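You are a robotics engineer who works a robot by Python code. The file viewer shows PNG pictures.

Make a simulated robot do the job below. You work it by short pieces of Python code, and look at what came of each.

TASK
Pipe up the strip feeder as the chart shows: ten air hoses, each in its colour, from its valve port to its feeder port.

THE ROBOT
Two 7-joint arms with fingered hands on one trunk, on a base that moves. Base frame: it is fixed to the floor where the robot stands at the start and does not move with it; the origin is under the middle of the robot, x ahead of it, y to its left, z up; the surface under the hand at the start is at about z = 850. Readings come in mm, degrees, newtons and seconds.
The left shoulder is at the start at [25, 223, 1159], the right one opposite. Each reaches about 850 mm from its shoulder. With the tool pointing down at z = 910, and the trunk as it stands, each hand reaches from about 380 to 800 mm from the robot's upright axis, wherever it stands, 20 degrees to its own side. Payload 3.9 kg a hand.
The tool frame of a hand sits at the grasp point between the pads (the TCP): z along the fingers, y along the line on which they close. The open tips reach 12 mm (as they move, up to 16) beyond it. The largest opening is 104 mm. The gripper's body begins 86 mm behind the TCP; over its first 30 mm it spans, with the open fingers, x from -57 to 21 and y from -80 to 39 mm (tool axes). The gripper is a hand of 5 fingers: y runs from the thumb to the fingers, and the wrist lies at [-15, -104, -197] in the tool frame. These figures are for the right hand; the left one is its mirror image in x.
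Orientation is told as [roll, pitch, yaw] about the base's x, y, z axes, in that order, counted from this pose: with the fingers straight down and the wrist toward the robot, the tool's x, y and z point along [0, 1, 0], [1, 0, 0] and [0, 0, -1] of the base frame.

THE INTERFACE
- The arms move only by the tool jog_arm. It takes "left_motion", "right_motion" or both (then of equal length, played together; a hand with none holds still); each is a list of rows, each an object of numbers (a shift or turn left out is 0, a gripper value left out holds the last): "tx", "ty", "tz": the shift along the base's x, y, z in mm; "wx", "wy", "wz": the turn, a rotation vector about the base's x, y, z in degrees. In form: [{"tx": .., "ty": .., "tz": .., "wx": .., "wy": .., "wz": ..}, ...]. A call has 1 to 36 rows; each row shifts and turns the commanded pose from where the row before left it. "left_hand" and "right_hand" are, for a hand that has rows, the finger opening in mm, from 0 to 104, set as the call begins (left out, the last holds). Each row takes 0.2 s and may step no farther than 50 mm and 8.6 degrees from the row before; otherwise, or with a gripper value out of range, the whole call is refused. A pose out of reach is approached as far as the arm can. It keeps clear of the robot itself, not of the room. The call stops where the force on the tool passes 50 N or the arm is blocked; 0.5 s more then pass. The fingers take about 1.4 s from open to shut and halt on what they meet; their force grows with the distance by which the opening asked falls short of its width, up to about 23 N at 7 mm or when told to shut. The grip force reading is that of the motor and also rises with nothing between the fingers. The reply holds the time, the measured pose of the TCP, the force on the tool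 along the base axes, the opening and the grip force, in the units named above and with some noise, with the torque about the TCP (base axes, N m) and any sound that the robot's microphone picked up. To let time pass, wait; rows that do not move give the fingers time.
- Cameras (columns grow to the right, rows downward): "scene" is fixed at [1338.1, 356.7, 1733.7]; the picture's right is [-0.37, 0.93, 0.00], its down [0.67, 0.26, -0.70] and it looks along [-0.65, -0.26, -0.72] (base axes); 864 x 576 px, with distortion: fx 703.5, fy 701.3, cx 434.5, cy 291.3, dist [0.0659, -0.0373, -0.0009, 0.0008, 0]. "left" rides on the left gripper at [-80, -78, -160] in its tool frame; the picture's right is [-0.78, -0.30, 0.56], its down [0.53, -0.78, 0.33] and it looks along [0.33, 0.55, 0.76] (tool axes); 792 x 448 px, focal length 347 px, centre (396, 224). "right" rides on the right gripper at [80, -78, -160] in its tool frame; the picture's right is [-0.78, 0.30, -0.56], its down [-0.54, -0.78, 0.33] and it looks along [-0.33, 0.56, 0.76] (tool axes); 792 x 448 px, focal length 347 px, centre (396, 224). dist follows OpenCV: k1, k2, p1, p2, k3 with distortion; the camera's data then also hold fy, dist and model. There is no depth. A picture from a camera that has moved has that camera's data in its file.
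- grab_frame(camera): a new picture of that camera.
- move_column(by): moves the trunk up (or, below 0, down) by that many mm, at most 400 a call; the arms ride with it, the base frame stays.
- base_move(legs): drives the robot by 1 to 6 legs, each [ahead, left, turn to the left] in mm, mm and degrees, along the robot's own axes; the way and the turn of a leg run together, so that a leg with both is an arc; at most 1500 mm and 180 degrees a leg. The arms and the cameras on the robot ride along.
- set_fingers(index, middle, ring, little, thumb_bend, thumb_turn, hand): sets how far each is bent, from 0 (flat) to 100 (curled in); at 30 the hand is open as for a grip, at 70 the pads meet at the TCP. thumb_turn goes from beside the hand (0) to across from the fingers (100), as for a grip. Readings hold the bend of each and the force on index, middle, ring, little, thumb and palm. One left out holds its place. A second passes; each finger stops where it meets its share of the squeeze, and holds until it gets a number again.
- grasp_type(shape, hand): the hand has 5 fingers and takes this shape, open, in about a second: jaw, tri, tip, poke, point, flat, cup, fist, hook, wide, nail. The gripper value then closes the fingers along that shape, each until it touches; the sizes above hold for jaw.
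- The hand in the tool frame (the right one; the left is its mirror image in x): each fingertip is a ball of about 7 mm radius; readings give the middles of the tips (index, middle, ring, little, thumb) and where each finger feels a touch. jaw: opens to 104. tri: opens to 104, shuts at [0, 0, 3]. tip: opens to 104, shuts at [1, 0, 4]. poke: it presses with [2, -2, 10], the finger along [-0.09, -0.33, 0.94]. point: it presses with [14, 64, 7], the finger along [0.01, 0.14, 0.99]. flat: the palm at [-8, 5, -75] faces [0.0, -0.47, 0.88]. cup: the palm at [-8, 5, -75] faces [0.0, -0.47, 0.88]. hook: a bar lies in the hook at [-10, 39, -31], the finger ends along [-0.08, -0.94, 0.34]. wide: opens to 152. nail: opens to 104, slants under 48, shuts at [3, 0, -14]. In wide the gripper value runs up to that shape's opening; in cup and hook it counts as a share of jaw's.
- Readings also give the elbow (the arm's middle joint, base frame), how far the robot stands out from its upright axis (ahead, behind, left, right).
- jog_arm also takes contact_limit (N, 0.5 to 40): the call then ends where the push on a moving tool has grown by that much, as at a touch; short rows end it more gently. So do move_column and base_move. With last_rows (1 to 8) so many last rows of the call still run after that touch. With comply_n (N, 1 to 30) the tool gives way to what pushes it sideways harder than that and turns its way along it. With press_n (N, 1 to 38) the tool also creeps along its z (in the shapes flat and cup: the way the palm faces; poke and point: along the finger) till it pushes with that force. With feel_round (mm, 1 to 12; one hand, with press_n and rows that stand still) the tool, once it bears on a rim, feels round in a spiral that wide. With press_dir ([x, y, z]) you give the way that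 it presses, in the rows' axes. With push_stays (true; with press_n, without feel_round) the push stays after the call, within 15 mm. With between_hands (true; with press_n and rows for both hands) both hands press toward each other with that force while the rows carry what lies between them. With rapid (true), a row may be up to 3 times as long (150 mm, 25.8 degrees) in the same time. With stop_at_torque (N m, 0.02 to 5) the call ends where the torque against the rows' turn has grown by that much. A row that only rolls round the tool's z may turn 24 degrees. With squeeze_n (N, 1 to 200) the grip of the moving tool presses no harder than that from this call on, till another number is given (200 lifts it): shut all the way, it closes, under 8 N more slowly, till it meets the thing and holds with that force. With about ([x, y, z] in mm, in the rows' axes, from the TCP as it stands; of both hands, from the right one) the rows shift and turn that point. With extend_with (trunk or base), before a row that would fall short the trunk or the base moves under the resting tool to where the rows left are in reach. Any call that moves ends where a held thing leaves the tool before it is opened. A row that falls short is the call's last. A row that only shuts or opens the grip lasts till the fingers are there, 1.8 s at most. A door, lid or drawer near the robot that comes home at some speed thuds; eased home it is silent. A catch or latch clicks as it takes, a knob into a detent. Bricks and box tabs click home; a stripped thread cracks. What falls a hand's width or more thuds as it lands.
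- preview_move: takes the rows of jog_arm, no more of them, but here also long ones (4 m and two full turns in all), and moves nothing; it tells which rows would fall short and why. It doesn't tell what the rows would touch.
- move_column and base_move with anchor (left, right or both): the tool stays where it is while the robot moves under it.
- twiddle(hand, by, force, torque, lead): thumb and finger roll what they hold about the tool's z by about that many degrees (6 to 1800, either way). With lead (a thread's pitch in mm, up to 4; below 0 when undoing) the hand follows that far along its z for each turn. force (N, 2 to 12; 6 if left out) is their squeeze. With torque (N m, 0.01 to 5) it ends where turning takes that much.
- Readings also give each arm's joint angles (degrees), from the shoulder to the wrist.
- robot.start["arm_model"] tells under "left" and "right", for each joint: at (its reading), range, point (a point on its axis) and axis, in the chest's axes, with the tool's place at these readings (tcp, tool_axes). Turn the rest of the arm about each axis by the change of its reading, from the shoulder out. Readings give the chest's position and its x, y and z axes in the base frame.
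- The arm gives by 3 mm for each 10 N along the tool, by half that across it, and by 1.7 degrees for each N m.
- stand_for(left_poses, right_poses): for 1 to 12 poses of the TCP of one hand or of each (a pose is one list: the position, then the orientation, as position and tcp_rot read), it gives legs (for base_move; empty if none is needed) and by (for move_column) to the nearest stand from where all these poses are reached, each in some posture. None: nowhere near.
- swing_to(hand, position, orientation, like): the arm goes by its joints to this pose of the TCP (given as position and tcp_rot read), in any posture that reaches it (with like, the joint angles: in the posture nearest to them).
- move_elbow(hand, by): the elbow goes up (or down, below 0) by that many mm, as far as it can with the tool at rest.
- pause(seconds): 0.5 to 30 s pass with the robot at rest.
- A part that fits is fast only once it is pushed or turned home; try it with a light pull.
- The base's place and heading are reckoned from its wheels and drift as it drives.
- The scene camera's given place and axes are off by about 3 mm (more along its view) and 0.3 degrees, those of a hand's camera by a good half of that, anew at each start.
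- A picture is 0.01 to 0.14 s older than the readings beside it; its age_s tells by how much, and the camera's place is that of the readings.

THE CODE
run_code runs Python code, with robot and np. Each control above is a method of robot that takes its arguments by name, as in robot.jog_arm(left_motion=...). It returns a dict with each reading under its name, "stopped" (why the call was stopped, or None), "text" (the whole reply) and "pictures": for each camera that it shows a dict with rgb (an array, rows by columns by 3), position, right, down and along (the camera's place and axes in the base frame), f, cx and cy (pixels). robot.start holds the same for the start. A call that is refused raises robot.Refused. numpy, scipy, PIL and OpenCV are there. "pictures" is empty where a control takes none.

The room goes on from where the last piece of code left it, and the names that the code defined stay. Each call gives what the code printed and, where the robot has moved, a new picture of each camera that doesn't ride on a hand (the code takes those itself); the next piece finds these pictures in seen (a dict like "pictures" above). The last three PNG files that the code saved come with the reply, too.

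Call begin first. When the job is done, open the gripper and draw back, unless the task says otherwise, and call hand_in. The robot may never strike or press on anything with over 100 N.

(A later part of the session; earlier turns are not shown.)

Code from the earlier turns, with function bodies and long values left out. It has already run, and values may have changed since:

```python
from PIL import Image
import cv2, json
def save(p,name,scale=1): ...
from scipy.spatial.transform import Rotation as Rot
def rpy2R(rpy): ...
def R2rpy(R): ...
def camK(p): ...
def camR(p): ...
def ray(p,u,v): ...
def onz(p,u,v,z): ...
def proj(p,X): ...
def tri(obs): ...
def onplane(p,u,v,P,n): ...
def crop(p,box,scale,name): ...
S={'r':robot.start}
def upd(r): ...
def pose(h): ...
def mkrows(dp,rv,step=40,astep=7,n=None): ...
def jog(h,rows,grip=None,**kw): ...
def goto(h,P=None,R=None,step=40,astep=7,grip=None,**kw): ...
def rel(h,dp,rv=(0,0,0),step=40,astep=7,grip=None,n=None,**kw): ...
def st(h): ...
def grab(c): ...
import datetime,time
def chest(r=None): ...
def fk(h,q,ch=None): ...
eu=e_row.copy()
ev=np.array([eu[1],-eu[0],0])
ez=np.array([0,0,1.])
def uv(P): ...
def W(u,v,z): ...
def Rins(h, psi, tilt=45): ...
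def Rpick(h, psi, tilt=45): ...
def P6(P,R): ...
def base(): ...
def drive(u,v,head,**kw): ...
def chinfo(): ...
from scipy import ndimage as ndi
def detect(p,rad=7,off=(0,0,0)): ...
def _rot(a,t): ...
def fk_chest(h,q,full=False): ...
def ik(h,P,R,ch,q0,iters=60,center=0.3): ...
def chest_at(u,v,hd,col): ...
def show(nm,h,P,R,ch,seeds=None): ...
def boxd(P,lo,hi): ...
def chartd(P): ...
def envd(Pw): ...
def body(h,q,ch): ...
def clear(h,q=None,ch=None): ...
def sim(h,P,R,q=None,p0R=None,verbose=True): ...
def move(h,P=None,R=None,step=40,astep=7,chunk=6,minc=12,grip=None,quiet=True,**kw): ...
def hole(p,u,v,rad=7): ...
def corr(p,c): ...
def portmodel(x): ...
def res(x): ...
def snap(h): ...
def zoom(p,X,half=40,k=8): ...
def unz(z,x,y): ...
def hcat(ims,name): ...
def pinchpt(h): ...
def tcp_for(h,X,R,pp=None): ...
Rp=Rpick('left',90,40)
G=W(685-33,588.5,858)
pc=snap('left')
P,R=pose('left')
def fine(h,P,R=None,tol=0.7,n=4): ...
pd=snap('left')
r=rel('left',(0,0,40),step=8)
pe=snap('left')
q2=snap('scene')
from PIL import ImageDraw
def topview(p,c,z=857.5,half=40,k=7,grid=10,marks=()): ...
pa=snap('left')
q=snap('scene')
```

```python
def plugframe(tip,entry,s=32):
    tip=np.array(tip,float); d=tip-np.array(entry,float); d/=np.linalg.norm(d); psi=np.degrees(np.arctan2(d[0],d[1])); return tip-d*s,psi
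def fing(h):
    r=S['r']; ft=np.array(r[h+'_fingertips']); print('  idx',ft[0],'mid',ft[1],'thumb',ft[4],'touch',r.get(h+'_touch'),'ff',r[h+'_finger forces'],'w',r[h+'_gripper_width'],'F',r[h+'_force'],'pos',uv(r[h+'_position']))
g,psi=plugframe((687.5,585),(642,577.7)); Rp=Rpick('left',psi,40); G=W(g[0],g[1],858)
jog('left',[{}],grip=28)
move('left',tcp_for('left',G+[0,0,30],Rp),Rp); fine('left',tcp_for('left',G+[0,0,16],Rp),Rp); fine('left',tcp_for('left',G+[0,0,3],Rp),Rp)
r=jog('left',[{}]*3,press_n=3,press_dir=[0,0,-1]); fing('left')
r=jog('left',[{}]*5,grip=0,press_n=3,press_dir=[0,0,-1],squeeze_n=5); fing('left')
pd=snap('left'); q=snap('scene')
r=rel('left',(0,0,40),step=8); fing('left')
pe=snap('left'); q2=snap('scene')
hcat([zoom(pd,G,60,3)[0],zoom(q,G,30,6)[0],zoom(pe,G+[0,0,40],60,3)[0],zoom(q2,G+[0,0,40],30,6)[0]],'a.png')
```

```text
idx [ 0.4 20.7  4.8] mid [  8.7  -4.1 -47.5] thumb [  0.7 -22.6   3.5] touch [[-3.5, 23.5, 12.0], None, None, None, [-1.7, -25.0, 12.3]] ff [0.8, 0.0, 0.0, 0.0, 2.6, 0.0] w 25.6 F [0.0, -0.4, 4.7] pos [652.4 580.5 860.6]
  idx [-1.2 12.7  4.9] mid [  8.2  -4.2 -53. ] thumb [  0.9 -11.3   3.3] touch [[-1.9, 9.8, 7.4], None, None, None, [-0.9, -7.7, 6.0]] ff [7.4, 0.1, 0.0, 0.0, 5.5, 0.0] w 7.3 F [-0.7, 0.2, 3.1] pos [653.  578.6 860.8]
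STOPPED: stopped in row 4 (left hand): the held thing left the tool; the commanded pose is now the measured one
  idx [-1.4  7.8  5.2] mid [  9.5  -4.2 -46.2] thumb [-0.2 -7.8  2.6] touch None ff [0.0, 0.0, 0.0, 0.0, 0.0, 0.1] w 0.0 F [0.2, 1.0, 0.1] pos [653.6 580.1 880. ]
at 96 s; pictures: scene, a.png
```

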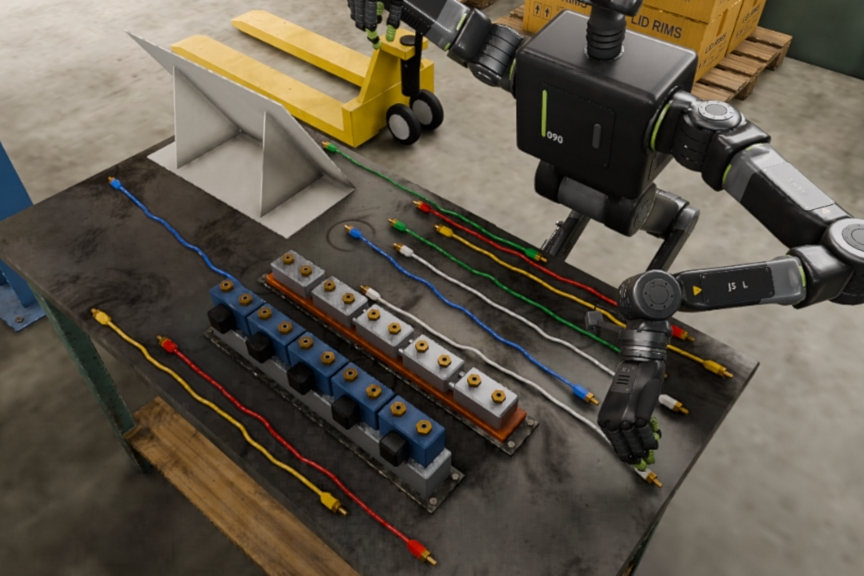

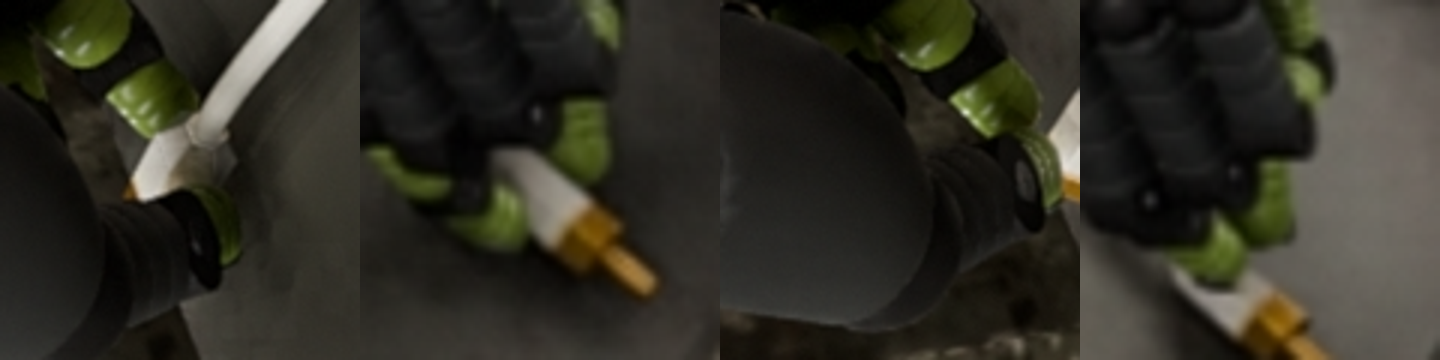

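```python
from scipy.optimize import minimize
def probs(rgb,col):
    f=cv2.GaussianBlur(rgb,(0,0),0.5); hsv=cv2.cvtColor(f.astype(np.float32)/255,cv2.COLOR_RGB2HSV); H,Sa,V=hsv[...,0],hsv[...,1],hsv[...,2]
    sg=lambda x,w: 1/(1+np.exp(np.clip(-x/w,-30,30)))
    band=lambda c,w: sg(w-np.abs((H-c+180)%360-180),2.5)
    brass=band(35,16)*sg(Sa-0.40,0.04)*sg(V-0.16,0.02)
    if col=='white': c=sg(0.22-Sa,0.03)*sg(V-min(0.66,0.5*(np.median(V)+np.percentile(V,98))),0.025)
    else: c=band(*dict(red=(0,18),yellow=(46,14),green=(135,30),blue=(218,25))[col])*sg(Sa-0.45,0.04)*sg(V-0.13,0.02)
    return brass,c
def plugparts(tip,a,side):
    # a: unit vector from the body toward the tip; side: direction of a hex corner
    b=np.cross(a,side); ring=lambda s,r,n,:np.array([tip-a*s+r*(np.cos(t)*side+np.sin(t)*b) for t in np.arange(n)*2*np.pi/n])
    return dict(stem=np.r_[ring(0,1.8,10),ring(1.5,2.8,10),ring(13.5,2.8,10)],collar=np.r_[ring(13.5,8.1,6),ring(21,8.1,6)],body=np.r_[ring(21,8.1,6),ring(40,8.1,6),ring(46,4,6)],hose=np.r_[ring(46,2.8,10),ring(56,2.8,10)])
def hull(p,X): 
    x=proj(p,X).astype(np.float32); return cv2.convexHull(x)[:,0,:]
def drawplug(im,zz,p,parts,color=(255,0,255)):
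    d=ImageDraw.Draw(im)
    for k,X in parts.items():
        if k=='hose': continue
        h=(hull(p,X)-np.array(zz[:2])+.5)*zz[2]; d.line([tuple(x) for x in np.r_[h,h[:1]]],fill=color)
    return im
def flatplug(x,z=857):
    a=np.sin(np.radians(x[2]))*eu+np.cos(np.radians(x[2]))*ev; return plugparts(W(x[0],x[1],z),a,np.cross(a,ez))
def mkscore(p,center,col,half,k=4):
    im,zz=zoom(p,center,half,k); br,c=probs(np.array(im),col); fg=np.maximum(br,c)
    def score(parts):
        mb=np.zeros(br.shape,np.uint8); mc=np.zeros(br.shape,np.uint8)
        for n,X in parts.items():
            h=np.round(((hull(p,X)-np.array(zz[:2])+.5)*k-.5)*16).astype(np.int32); cv2.fillConvexPoly(mb if n in('stem','collar') else mc,h,255,cv2.LINE_AA,4)
        mc=mc/255.; mb=mb/255.*(1-mc)
        return ((mb*(fg+br-0.9)).sum()*1.5+(mc*(fg+c-0.9)).sum())/k/k
    return score,im,zz
def findplug(p,guess,col,search=25,dang=40,z=857):
    # guess=(u,v,psi) of the tip
    gu,gv,gp=guess; k=2; half=search+45
    cu,cv_=gu-np.sin(np.radians(gp))*23,gv-np.cos(np.radians(gp))*23
    tv=np.array(topview(p,(cu,cv_),z,half,k,grid=100000)); br,c=probs(tv,col); fg=np.maximum(br,c); best=(-1e9,)
    for a in np.arange(gp-dang,gp+dang+1,4):
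        n=45*k; yy,xx=np.mgrid[0:2*n,0:2*n]; du=(n-xx-.5)/k; dv=(n-yy-.5)/k; sa,ca=np.sin(np.radians(a)),np.cos(np.radians(a))
        s_=23-(du*sa+dv*ca); t=np.abs(du*ca-dv*sa)
        mb=((s_>0)&(s_<13)&(t<3))|((s_>=13)&(s_<21)&(t<8)); mc=((s_>=21)&(s_<40)&(t<8))|((s_>=40)&(s_<56)&(t<np.maximum(3,8-(s_-40))))
        ring=ndi.binary_dilation(mb|mc,iterations=6)&~(mb|mc)&(s_<54)
        mt=lambda I,T: cv2.matchTemplate(I.astype(np.float32),T.astype(np.float32),cv2.TM_CCORR)
        sc=1.5*mt(br,mb)+mt(c,mc)-0.8*mt(fg,ring); j,i=np.unravel_index(sc.argmax(),sc.shape)
        if sc[j,i]>best[0]: best=(sc[j,i],cu+search-i/k+23*sa,cv_+search-j/k+23*ca,a)
    x=np.array(best[1:]); mid=lambda x:W(x[0]-25*np.sin(np.radians(x[2])),x[1]-25*np.cos(np.radians(x[2])),z)
    dist=(mid(x)-p['position'])@p['along']; hf=int(p['f']*40/dist)+4
    score,im,zz=mkscore(p,mid(x),col,hf,max(2,int(170/hf)))
    o=minimize(lambda x:-score(flatplug(x,z)),x,method='Nelder-Mead',options=dict(initial_simplex=x+np.r_[np.zeros((1,3)),np.diag([1.5,1.5,3])],xatol=.1,fatol=.1,maxfev=150))
    return o.x,-o.fun*(dist/p['f'])**2,drawplug(im,zz,p,flatplug(o.x,z))
jog('left',[{}],grip=30)
move('left',W(655,615,935),Rpick('left',90,0))
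pa=snap('left'); t0=time.time(); x,sc,im=findplug(pa,(687,585,85),'white'); print(x,sc,time.time()-t0)
hcat([im,topview(pa,(660,585),k=5)],'a.png')
```

```text
[686.4 589.3  79.8] 727.1401209084769 1.1938509941101074
at 98 s; pictures: scene, a.png
```

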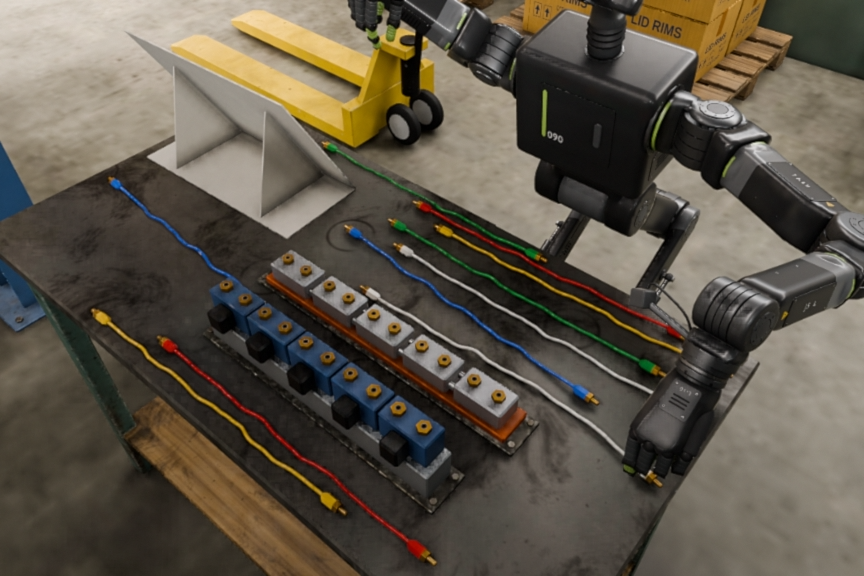

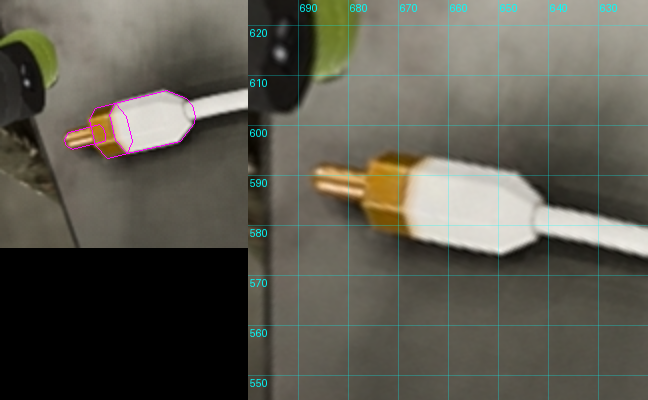

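```python
def gpt(x,s=31,z=858): return W(x[0]-s*np.sin(np.radians(x[2])),x[1]-s*np.cos(np.radians(x[2])),z)
G=gpt(x); Rp=Rpick('left',x[2],40)
move('left',tcp_for('left',G+[0,0,30],Rp),Rp); fine('left',tcp_for('left',G+[0,0,16],Rp),Rp); fine('left',tcp_for('left',G+[0,0,3],Rp),Rp)
r=jog('left',[{}]*3,press_n=3,press_dir=[0,0,-1]); fing('left')
ims=[]
def own(h,half=45,k=4):
    p=snap(h); P,R=pose(h); return zoom(p,P+R@np.array([0,0,4]),half,k)[0]
ims.append(own('left'))
r=jog('left',[{}]*5,grip=0,press_n=3,press_dir=[0,0,-1],squeeze_n=8); fing('left'); ims.append(own('left'))
r=jog('left',[{}]*3); fing('left')
for i in range(6):
    r=rel('left',(0,0,2)); fing('left'); ims.append(own('left'))
    if r['stopped']: break
hcat(ims[:4],'a.png'); hcat(ims[4:] or ims[:1],'b.png')
```

```text
idx [-0.3 22.7  4.1] mid [  8.9  -3.1 -47.2] thumb [  0.  -23.2   2.9] touch [[-3.1, 24.2, 12.7], None, None, None, [-2.9, -26.3, 12.0]] ff [0.7, 0.1, 0.1, 0.0, 1.4, 0.1] w 30.5 F [0.5, -0.5, 1.4] pos [652.5 583.6 861.1]
  idx [-1.1 12.6  4.7] mid [  9.3  -3.3 -50. ] thumb [  1.1 -13.7   2.4] touch [[-2.0, 8.1, 7.2], None, None, None, [-1.1, -8.4, 6.2]] ff [9.0, 0.0, 0.0, 0.0, 6.7, 0.1] w 8.4 F [1.4, -0.4, 3.4] pos [652.3 583.8 861.6]
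  idx [-1.1 12.6  4.7] mid [  8.9  -3.1 -56.7] thumb [ -0.2 -13.1   3.1] touch [[-1.9, 9.0, 7.3], None, None, None, [-1.3, -7.1, 4.9]] ff [9.8, 0.0, 0.0, 0.0, 7.4, 0.1] w 8.4 F [0.6, -0.5, 3.5] pos [652.4 583.6 861.6]
  idx [-0.7 11.2  4.1] mid [  9.   -3.8 -57.6] thumb [  0.1 -14.    3.1] touch [[-2.3, 6.1, 6.2], None, None, None, [-2.5, -9.0, 4.7]] ff [4.5, 0.1, 0.1, 0.0, 4.5, 0.0] w 8.5 F [0.1, 0.1, 0.7] pos [652.5 583.4 863. ]
  idx [-0.7 11.2  4.1] mid [  9.7  -2.7 -55.3] thumb [ -1.1 -13.7   3.5] touch [[-2.1, 5.5, 5.1], None, None, None, [-3.1, -9.3, 5.1]] ff [3.5, 0.0, 0.0, 0.0, 3.3, 0.0] w 9.1 F [0.1, 1.1, -0.7] pos [655.3 584.3 863.9]
  idx [-0.7 11.2  4.1] mid [  9.7  -2.7 -55.3] thumb [ -1.1 -13.7   3.5] touch [[-2.5, 6.0, 5.0], None, None, None, [-3.1, -8.6, 4.8]] ff [3.4, 0.0, 0.1, 0.1, 3.3, 0.1] w 9.1 F [-0.2, 0.4, -0.9] pos [653.2 584.1 865.2]
  idx [-0.7  9.9  4.1] mid [  9.7  -2.7 -55.3] thumb [ -1.7 -12.1   1.7] touch [[-3.8, 4.8, 6.3], None, None, None, [-3.0, -6.1, 5.3]] ff [1.6, 0.0, 0.0, 0.0, 1.4, 0.0] w 8.7 F [-0.3, 0.2, 1.1] pos [653.4 584.  868.6]
  idx [-1.6  7.7  3.2] mid [  9.7  -2.7 -55.3] thumb [ -0.1 -11.6   2. ] touch [[-2.6, 2.2, 5.2], None, None, None, [-3.0, -6.3, 4.6]] ff [1.4, 0.0, 0.0, 0.0, 1.4, 0.1] w 7.8 F [0.4, 0.3, 1.4] pos [652.8 584.2 870.3]
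  idx [-1.9  5.2  2.8] mid [  8.9  -2.5 -53.4] thumb [-0.9 -9.3  1.8] touch [[-3.9, 1.7, 5.6], None, None, None, [-4.1, -5.0, 6.4]] ff [1.3, 0.1, 0.0, 0.0, 1.1, 0.0] w 5.0 F [1.2, -0.1, 0.8] pos [653.7 583.3 873.2]
at 111 s; pictures: scene, a.png, b.png
```

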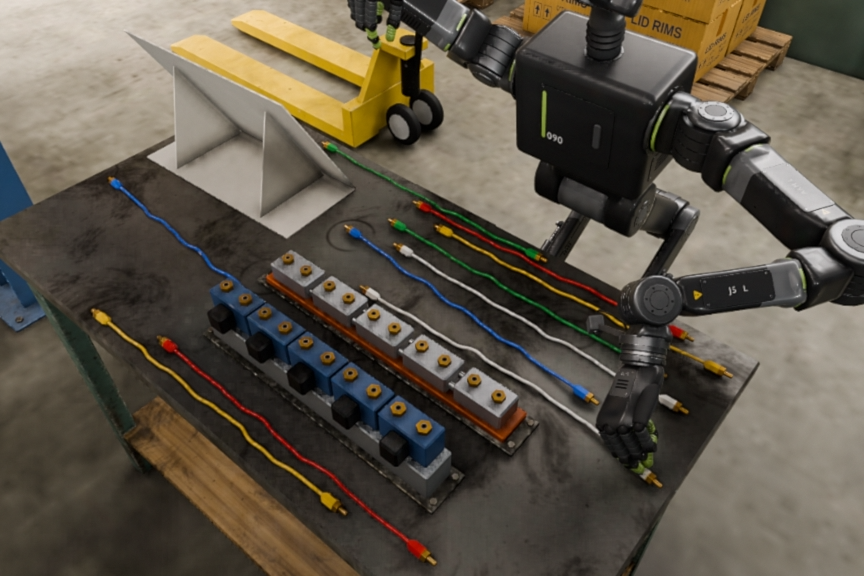

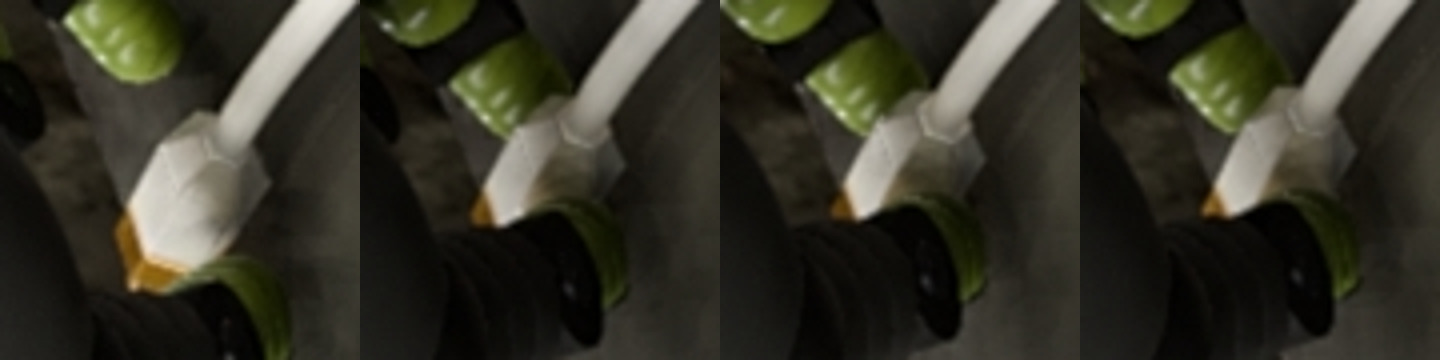

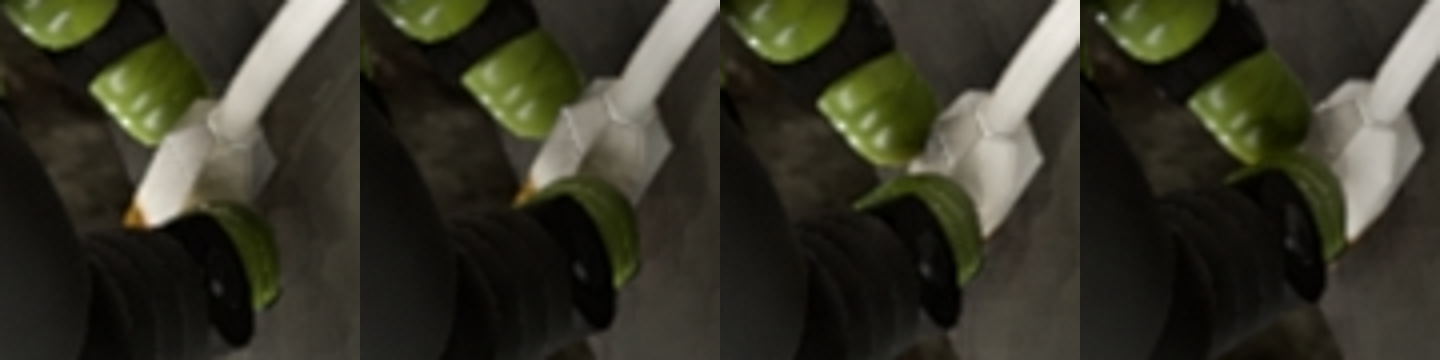

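```python
jog('left',[{}],grip=30); rel('left',(0,0,30))
upd(robot.grasp_type(shape='nail',hand='left')); jog('left',[{}],grip=28); fing('left')
def look(h,x,col,dz=78,**kw):
    G=gpt(x); s=1 if h=='left' else -1; R=Rpick(h,x[2],0)
    move(h,G+R@np.array([0,30,0])+[0,0,dz],R)
    p=snap(h); return findplug(p,x,col,**kw)
x,sc,im0=look('left',x,'white'); print(x,sc)
G=gpt(x); Rp=Rpick('left',x[2],35)
move('left',tcp_for('left',G+[0,0,30],Rp),Rp); fine('left',tcp_for('left',G+[0,0,16],Rp),Rp); fine('left',tcp_for('left',G+[0,0,4],Rp),Rp)
r=jog('left',[{}]*3,press_n=3,press_dir=[0,0,-1]); fing('left')
def own(h,half=45,k=4):
    p=snap(h); P,R=pose(h); return zoom(p,P+R@pinchpt(h),half,k)[0]
def zs(h):
    P,R=pose(h); r=S['r']; ft=np.array(r[h+'_fingertips']); T=r.get(h+'_touch') or []
    print('     tips',uv(P+R@ft[0]),uv(P+R@ft[4]),'touch',[uv(P+R@np.array(t)) for t in T if t is not None])
zs('left'); ims=[own('left')]
r=jog('left',[{}]*5,grip=0,press_n=3,press_dir=[0,0,-1],squeeze_n=5); fing('left');zs('left'); ims.append(own('left'))
for i in range(4):
    r=rel('left',(0,0,4)); fing('left');zs('left'); ims.append(own('left'))
    if r['stopped']: break
hcat([im0]+ims[:2],'a.png'); hcat(ims[2:],'b.png')
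```

```text
idx [ -1.9  20.8 -13.8] mid [  9.1  -3.8 -47.2] thumb [ -1.5 -23.  -15.2] touch None ff [0.0, 0.1, 0.1, 0.0, 0.0, 0.0] w 28.4 F [0.7, -0.3, -0.1] pos [653.1 583.1 900.1]
[685.  589.7  81.1] 708.0006125254537
  idx [ -1.9  20.8 -13.8] mid [  9.1  -3.8 -47.2] thumb [ -2.5 -21.9 -14.3] touch [[-6.2, 17.8, -6.5], None, None, None, None] ff [0.3, 0.0, 0.0, 0.0, 0.1, 0.0] w 29.0 F [0.1, 0.5, 0.7] pos [666.4 586.2 848.3]
     tips [653.9 605.2 858.7] [659.6 562.9 858.4] touch [array([655. , 602.4, 850.2])]
  idx [ -3.1  11.3 -13. ] mid [  7.6  -2.1 -55.8] thumb [ -3.1 -12.7 -15.2] touch [[-2.9, 7.1, -11.3], None, None, None, [-4.2, -8.9, -12.8]] ff [6.5, 0.0, 0.0, 0.1, 6.1, 0.1] w 10.1 F [0.4, 0.5, 4.2] pos [664.7 588.9 848.7]
     tips [653.1 598.4 857.7] [655.4 574.5 859.2] touch [array([654.8, 594.5, 856.4]), array([655.3, 578.4, 856.7])]
  idx [ -3.1  11.3 -13. ] mid [  8.1  -2.9 -54.5] thumb [ -3.  -15.8 -14.6] touch [[-3.7, 6.9, -12.1], None, None, None, [-3.1, -9.1, -12.0]] ff [3.4, 0.0, 0.0, 0.1, 3.4, 0.0] w 9.3 F [0.2, 0.8, -0.4] pos [663.7 589.2 851.5]
     tips [652.1 598.8 860.5] [655.4 571.8 861.6] touch [array([652.8, 594.4, 859.3]), array([655.8, 578.7, 859.5])]
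  idx [ -4.4  11.3 -13.1] mid [  8.7  -4.  -53.8] thumb [ -3.  -15.8 -14.6] touch [[-4.2, 6.3, -12.0], None, None, None, [-3.8, -8.4, -11.6]] ff [3.5, 0.1, 0.1, 0.1, 3.6, 0.1] w 10.3 F [-0.5, -0.1, 0.1] pos [664.4 587.1 856. ]
     tips [651.7 596.6 864.3] [656.1 569.8 866.1] touch [array([653.3, 591.8, 863.5]), array([656. , 577.3, 863.2])]
  idx [ -4.4  11.3 -13.1] mid [  7.8  -2.9 -54. ] thumb [ -3.  -15.8 -14.6] touch [[-4.2, 5.0, -12.3], None, None, None, [-4.5, -8.7, -12.2]] ff [3.5, 0.1, 0.0, 0.0, 3.5, 0.0] w 10.3 F [0.2, 1.2, 0.0] pos [664.6 588.1 859.8]
     tips [651.9 597.6 868.1] [656.3 570.8 869.9] touch [array([653.5, 591.4, 867.5]), array([655.4, 577.9, 867.1])]
  idx [ -4.4  11.3 -13.1] mid [  7.8  -2.9 -54. ] thumb [ -3.  -15.8 -14.6] touch [[-3.7, 5.5, -12.0], None, None, None, [-4.3, -8.6, -11.6]] ff [3.6, 0.0, 0.0, 0.0, 3.4, 0.0] w 10.3 F [0.0, 0.4, -0.1] pos [666.6 588.5 864.8]
     tips [653.9 598.  873.1] [658.2 571.2 874.9] touch [array([655.9, 592.4, 872.5]), array([657.8, 578.5, 871.7])]
at 130 s; pictures: scene, a.png, b.png
```

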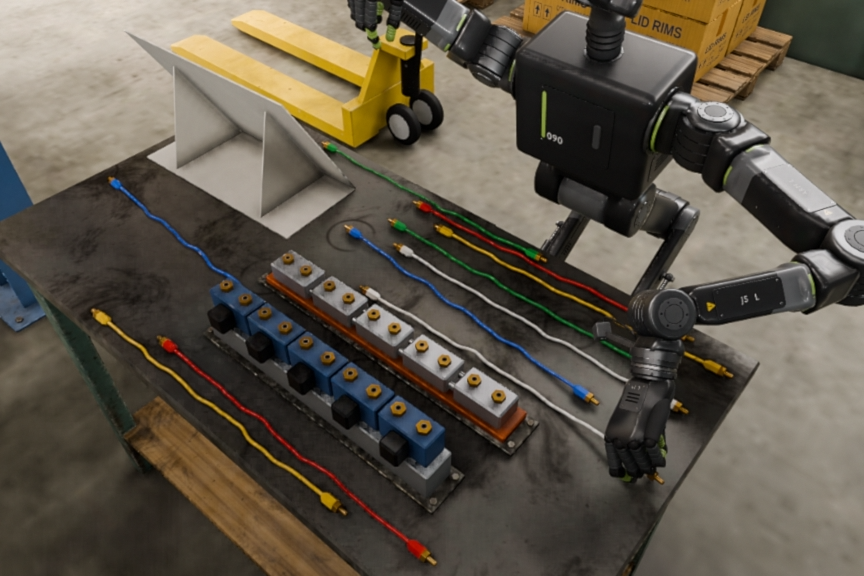

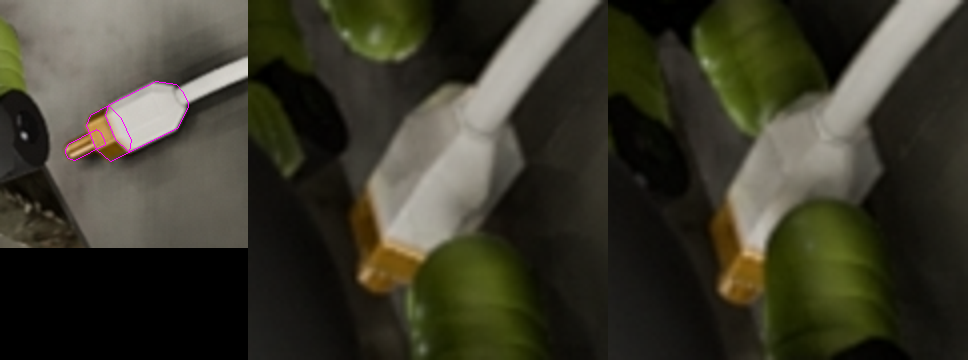

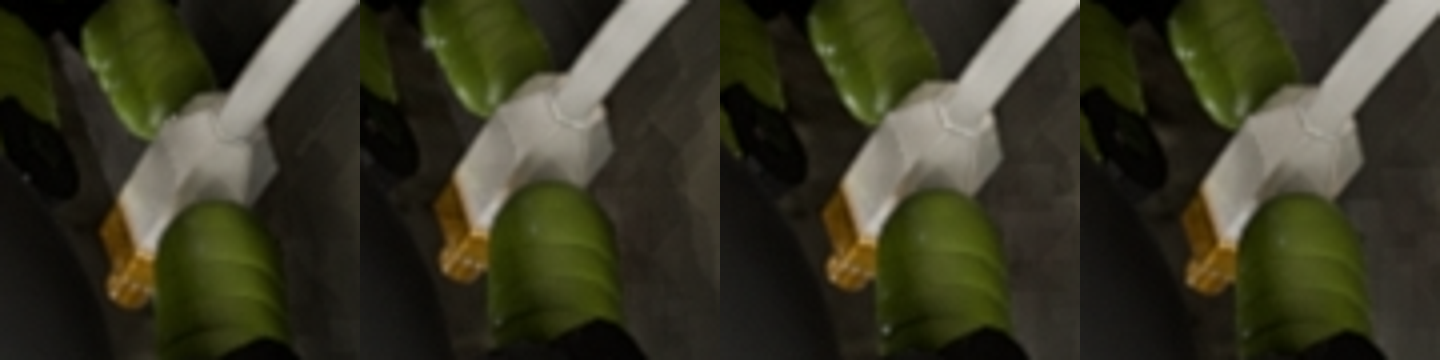

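```python
ims=[]
for f in (8,12,16,22):
    r=jog('left',[{}]*5,grip=0,squeeze_n=f); print(f,r['left_gripper_force']); fing('left'); ims.append(own('left'))
    if r['stopped'] or r['left_gripper_width']<6: break
hcat(ims,'a.png')
```

```text
8 3.4
  idx [ -4.4  11.3 -13.1] mid [  8.1  -3.8 -53.7] thumb [ -3.  -15.8 -14.6] touch [[-3.7, 6.2, -11.7], None, None, None, [-4.0, -8.2, -11.7]] ff [3.4, 0.0, 0.0, 0.0, 3.5, 0.0] w 9.7 F [-0.2, 0.5, 0.3] pos [666.7 588.5 864.8]
12 5.6
  idx [ -4.4  11.3 -13.1] mid [  8.5  -2.2 -56.4] thumb [ -4.1 -15.2 -15.3] touch [[-3.8, 6.5, -10.9], None, None, None, [-3.1, -9.1, -10.7]] ff [6.0, 0.0, 0.1, 0.1, 6.0, 0.0] w 8.8 F [-0.4, -0.6, 0.2] pos [666.7 588.5 864.8]
16 7.5
  idx [ -3.2  10.7 -12.3] mid [  9.1  -2.  -58.4] thumb [ -2.7 -15.3 -15. ] touch [[-3.4, 6.2, -11.5], None, None, None, [-3.2, -9.0, -10.6]] ff [6.7, 0.1, 0.1, 0.1, 6.8, 0.0] w 8.7 F [0.5, 0.3, -0.3] pos [666.7 588.5 864.8]
22 10.3
  idx [ -3.2  10.7 -12.3] mid [  9.1  -2.  -58.4] thumb [ -4.2 -14.4 -14.7] touch [[-3.2, 6.8, -11.5], None, None, None, [-2.7, -9.1, -10.7]] ff [8.8, 0.0, 0.0, 0.0, 8.6, 0.0] w 8.2 F [-0.2, 0.5, 0.0] pos [666.6 588.5 864.8]
at 134 s; pictures: scene, a.png
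```

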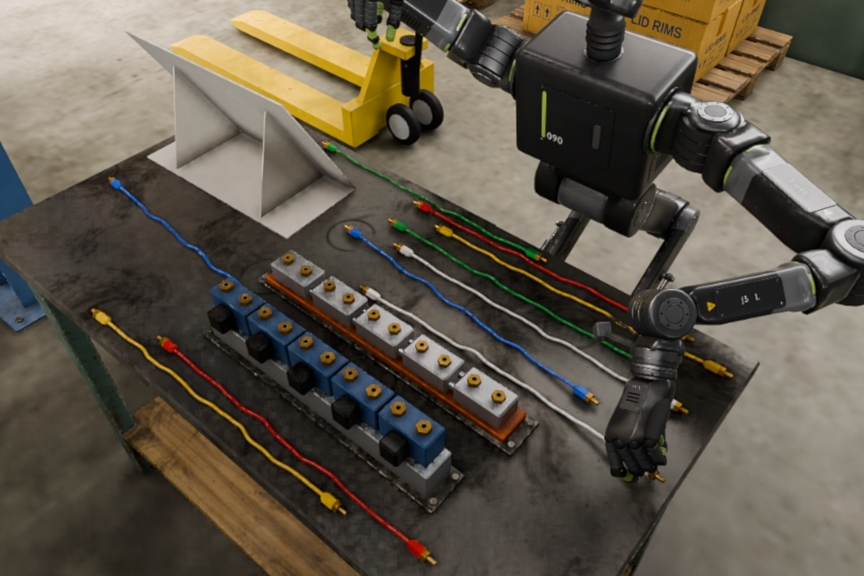

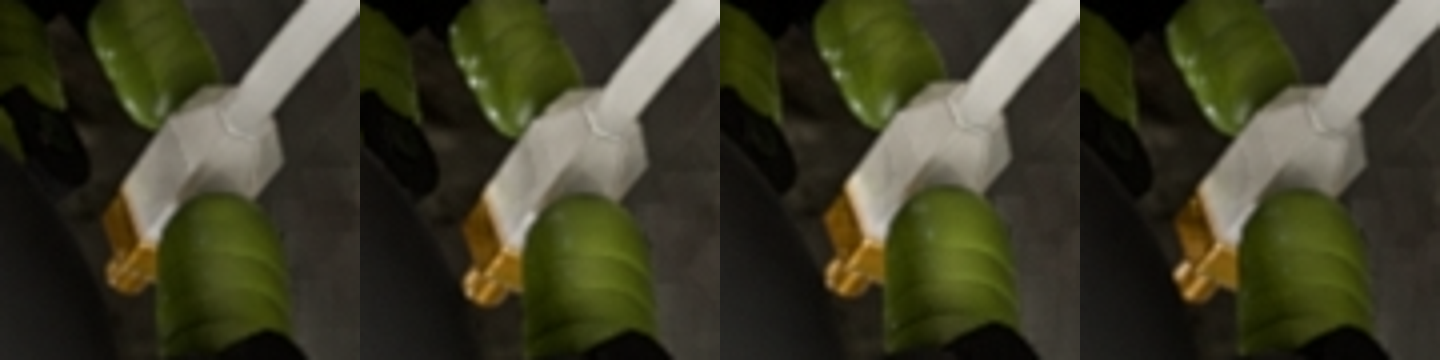

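```python
ims=[]
for f in (30,40):
    r=jog('left',[{}]*5,grip=0,squeeze_n=f); print(f,r['left_gripper_force']); fing('left'); ims.append(own('left'))
    if r['stopped'] or r['left_gripper_width']<5: break
else:
    for i in range(2):
        r=rel('left',(0,0,35),step=12); fing('left'); ims.append(own('left'))
        if r['stopped']: break
hcat(ims,'a.png')
```

```text
30 10.5
  idx [ -4.   11.1 -13.3] mid [  9.1  -2.  -58.4] thumb [ -4.2 -14.4 -14.7] touch [[-2.4, 5.9, -10.4], None, None, None, [-3.1, -9.1, -10.6]] ff [9.3, 0.0, 0.0, 0.1, 9.3, 0.0] w 8.2 F [0.1, -0.2, -0.5] pos [666.6 588.5 864.8]
40 10.4
  idx [ -4.   11.1 -13.3] mid [  9.1  -2.  -58.4] thumb [ -4.2 -14.4 -14.7] touch [[-3.7, 5.4, -10.8], None, None, None, [-3.2, -9.1, -11.2]] ff [9.3, 0.0, 0.0, 0.0, 9.2, 0.0] w 8.2 F [-0.5, 0.1, 0.2] pos [666.7 588.5 864.8]
  idx [ -4.   11.1 -13.3] mid [  9.1  -2.  -58.4] thumb [ -4.2 -14.4 -14.7] touch [[-2.5, 6.6, -10.9], None, None, None, [-3.7, -9.1, -11.4]] ff [9.3, 0.0, 0.0, 0.1, 9.1, 0.0] w 8.2 F [0.5, 0.3, 0.4] pos [663.6 587.5 898.6]
  idx [ -4.    9.8 -12.8] mid [  9.1  -2.  -58.4] thumb [ -4.2 -14.4 -14.7] touch [[-3.5, 6.5, -10.8], None, None, None, [-3.0, -9.0, -11.0]] ff [9.2, 0.0, 0.1, 0.0, 9.0, 0.1] w 8.1 F [-0.6, -0.1, 0.1] pos [665.8 587.8 934.3]
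at 139 s; pictures: scene, a.png
```

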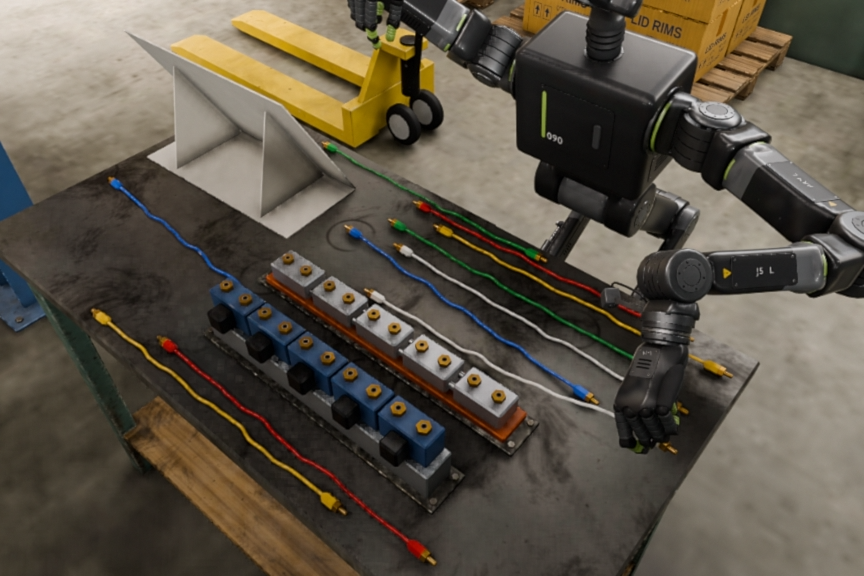

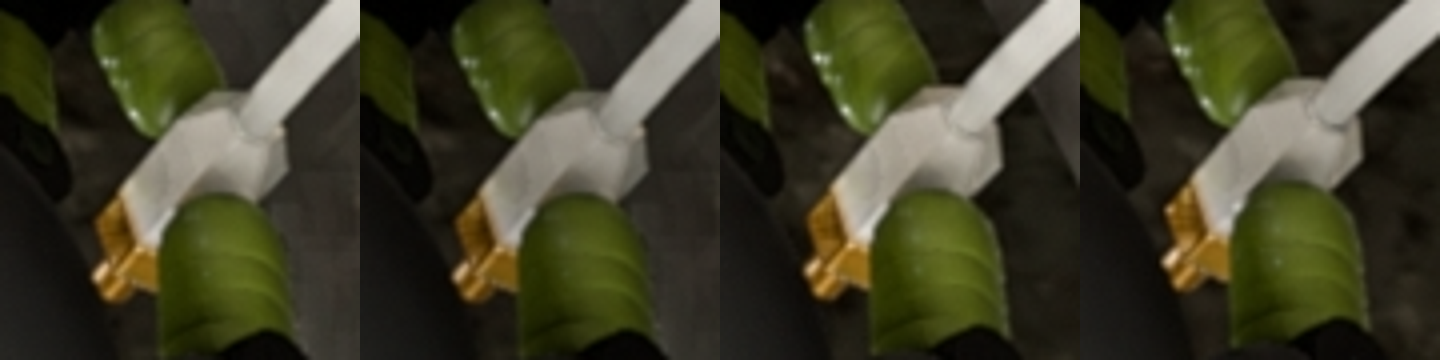

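```python
Ri=Rins('left',-90,55)
sim('left',W(520,540,960),Ri)
move('left',W(520,540,960),Ri,step=20,astep=6,quiet=False); fing('left')
def camlook(h,target,R,dist,px=None):
    # TCP position that puts target at pixel px, dist away, for tool orientation R
    s=1 if h=='right' else -1; px=px or ((230,230) if h=='right' else (562,230))
    right=np.array([-0.78,0.30*s,-0.56*s]);down=np.array([-0.535*s,-0.78,0.33]);al=np.array([-0.33*s,0.555,0.76])
    d=al+right*(px[0]-396)/347+down*(px[1]-224)/347; d/=np.linalg.norm(d)
    return np.array(target)-R@(np.array([80*s,-78,-160])+d*dist)
Rr=Rins('right',70,70); Pr=camlook('right',W(520,540,975),Rr,290); print(uv(Pr))
sim('right',Pr,Rr)
```

```text
sim err 0 marg 40 (114, 'palm', 'table') [ 76.  77. -60.  97. 124. -45.  24.]
left t 143.5 pos [676.8, 325.0, 960.7] rot [-55.0, -0.1, -18.4] F [-0.1, -0.6, 0.2] T [0.02, -0.01, -0.01] w 7.6 gf 10.3 ff [8.9, 0.1, 0.0, 0.0, 9.3, 0.0] q [84.6, 78.2, -69.8, 97.5, 126.3, -43.1, 22.7]
(116, 'palm', 'table')
  idx [ -4.    9.8 -12.8] mid [  9.1  -2.  -58.4] thumb [ -3.5 -13.8 -14.7] touch [[-2.9, 4.6, -9.0], None, None, None, [-2.7, -8.8, -10.3]] ff [8.9, 0.1, 0.0, 0.0, 9.3, 0.0] w 7.6 F [-0.1, -0.6, 0.2] pos [520.6 541.  960.7]
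[402.8 469.5 929.3]
sim err 41 marg 0 (46, 'palm', 'table') [ 107.    7. -109.  118. -164.   74.    4.]
at 144 s; pictures: scene
```

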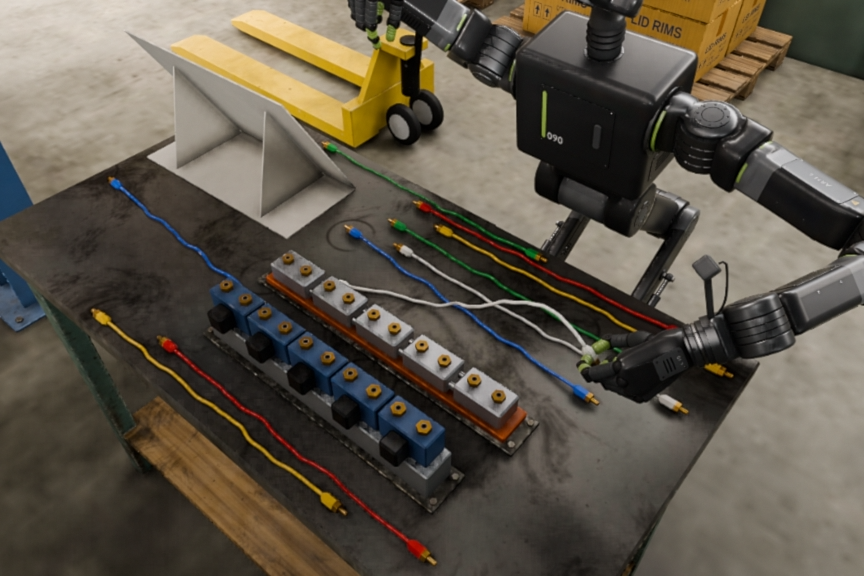

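```python
Rr=Rins('right',85,45); Pr=W(370,560,1000); sim('right',W(200,480,1150),Rins('right',85,30))
move('right',W(200,480,1150),Rins('right',85,30),quiet=False)
Rr=Rins('right',95,60); Pr=W(330,480,1030); sim('right',Pr,Rr)
move('right',Pr,Rr,quiet=False)
pr_=snap('right'); pl_=snap('left'); q=snap('scene')
save(pr_,'a.png',1.5); P,R=pose('left')
hcat([zoom(pr_,P,60,4)[0],own('left',60,4),zoom(q,P,40,6)[0]],'b.png')
```

```text
sim err 0 marg 14 (184, 'elbow', 'chart') [132.  36. -79. 105. -89.  78. -90.]
right t 145.8 pos [521.1, 39.6, 1147.6] rot [29.7, -0.1, -23.1] F [0.4, -0.1, 0.6] T [0.03, 0.0, 0.0] w 14.6 gf 0.1 ff [0.0, 0.1, 0.0, 0.0, 0.0, 0.0] q [133.8, 36.3, -81.2, 104.5, -88.0, 76.6, -90.4]
(190, 'elbow', 'chart')
sim err 0 marg 28 (74, 'elbow', 'chart') [ 104.   32.  -82.  116. -125.   44.  -61.]
right t 147.4 pos [558.8, 164.1, 1030.5] rot [60.1, 0.4, -13.1] F [-0.1, 0.5, 0.0] T [-0.01, -0.02, 0.02] w 14.6 gf 0.2 ff [0.0, 0.0, 0.1, 0.0, 0.0, 0.0] q [105.6, 32.4, -82.7, 116.9, -124.8, 43.2, -60.2]
(78, 'elbow', 'chart')
at 147 s; pictures: scene, a.png, b.png
```

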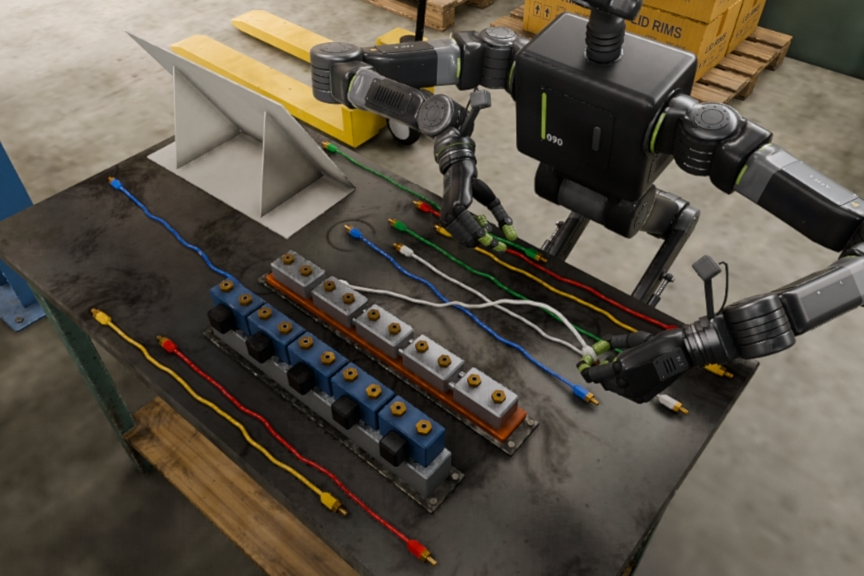

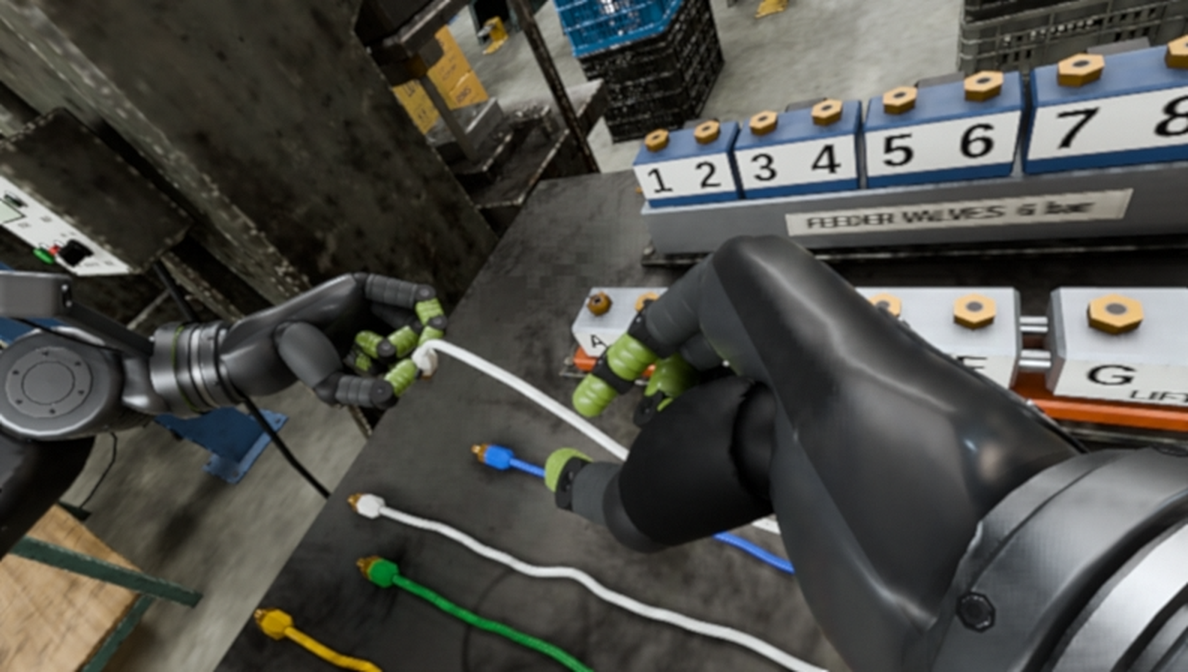

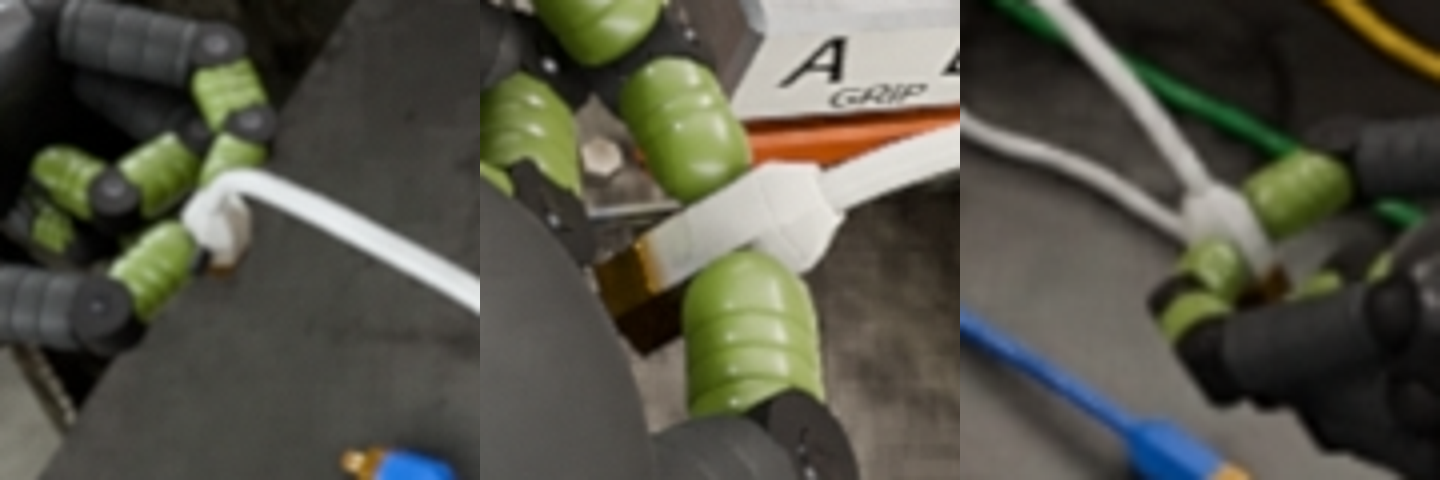

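```python
def touchmid(h,n=3):
    T=[]
    for i in range(n):
        t=S['r'].get(h+'_touch')
        if t and t[0] is not None and t[4] is not None: T.append([t[0],t[4]])
        if i<n-1: upd(robot.pause(seconds=0.5))
    T=np.mean(T,0); return T.mean(0),T[0]-T[1]
def heldgeom(h,x):
    # x = pinch point (3), s (tip distance), t (angle from tool z toward the little finger), b (toward +y), roll
    sx=1 if h=='left' else -1; t,b=np.radians(x[4]),np.radians(x[5])
    a=np.array([sx*np.sin(t)*np.cos(b),np.sin(b),np.cos(t)*np.cos(b)]); side=np.array([0,1.,0])-a*a[1]; side/=np.linalg.norm(side)
    side=Rot.from_rotvec(a*np.radians(x[6])).apply(side); return np.array(x[:3])+a*x[3],a,side
def heldparts(h,x,PR):
    tip,a,side=heldgeom(h,x); P,R=PR; return plugparts(P+R@tip,R@a,R@side)
def handmask(h,rgb,zz):
    hsv=cv2.cvtColor(cv2.GaussianBlur(rgb,(0,0),1.5).astype(np.float32)/255,cv2.COLOR_RGB2HSV)
    lime=(hsv[...,0]>58)&(hsv[...,0]<100)&(hsv[...,1]>0.35); m=ndi.binary_fill_holes(ndi.binary_opening(lime,iterations=3)).astype(np.uint8)
    poly=np.array([(0,448),(0,200),(330,250),(356,280),(372,310),(378,335),(420,335),(420,448)],float)
    if h=='right': poly[:,0]=791-poly[:,0]
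    cv2.fillPoly(m,[np.round((poly-np.array(zz[:2]))*zz[2]).astype(np.int32)],1); return m>0
def fitheld(h,col,p,x0,pin,others=(),starts=None,k=4):
    PR=p['tool']; im,zz=zoom(p,PR[0]+PR[1]@pin,55,k); rgb=np.array(im); br,c=probs(rgb,col); fg=np.maximum(br,c); care=~handmask(h,rgb,zz)
    A=(fg+br-0.9)*care*1.5; B=(fg+c-0.9)*care
    def cost(x):
        parts=heldparts(h,x,PR); mb=np.zeros(br.shape,np.uint8); mc=mb.copy()
        for n,X in parts.items():
            hh=np.round(((hull(p,X)-np.array(zz[:2])+.5)*k-.5)*16).astype(np.int32); cv2.fillConvexPoly(mb if n in('stem','collar') else mc,hh,255,cv2.LINE_AA,4)
        mc=mc/255.; mb=mb/255.*(1-mc); s=((mb*A).sum()+(mc*B).sum())/k/k
        return -s+6*(np.sum((x[:3]-pin)**2)/1.0+((x[3]-x0[3])/2.5)**2+(x[5]/6)**2)
    best=None
    for t in (starts or [x0[4]]):
        x=np.array(x0,float); x[4]=t; x[:3]=pin
        for rep in range(2):
            o=minimize(cost,x,method='Nelder-Mead',options=dict(initial_simplex=x+np.r_[np.zeros((1,7)),np.diag([1,1,1,2,6,4,15])/(rep+1)],maxfev=260,xatol=.1,fatol=.2)); x=o.x
        if best is None or o.fun<best.fun: best=o
    return best.x,-best.fun,drawplug(im,zz,p,heldparts(h,best.x,PR))
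pin,ax=touchmid('left'); print(pin,ax)
pl_=snap('left'); t0=time.time()
xh,sc,im=fitheld('left','white',pl_,[0,0,0,31,85,0,30],pin,starts=[70,95]); print(xh,sc,time.time()-t0)
ims=[im]
for p in (pr_,q):
    i,zz=zoom(p,pose('left')[0],*((55,4) if p is pr_ else (27,8))); ims.append(drawplug(i,zz,p,heldparts('left',xh,pose('left'))))
hcat(ims,'a.png')
```

```text
[-2.3 -2.1 -9.8] [ 3.8 14.4  0.6]
[ -3.4  -0.  -10.3  26.9  73.6  12.4  63.8] 725.5390985060939 2.6748690605163574
at 148 s; pictures: scene, a.png
```

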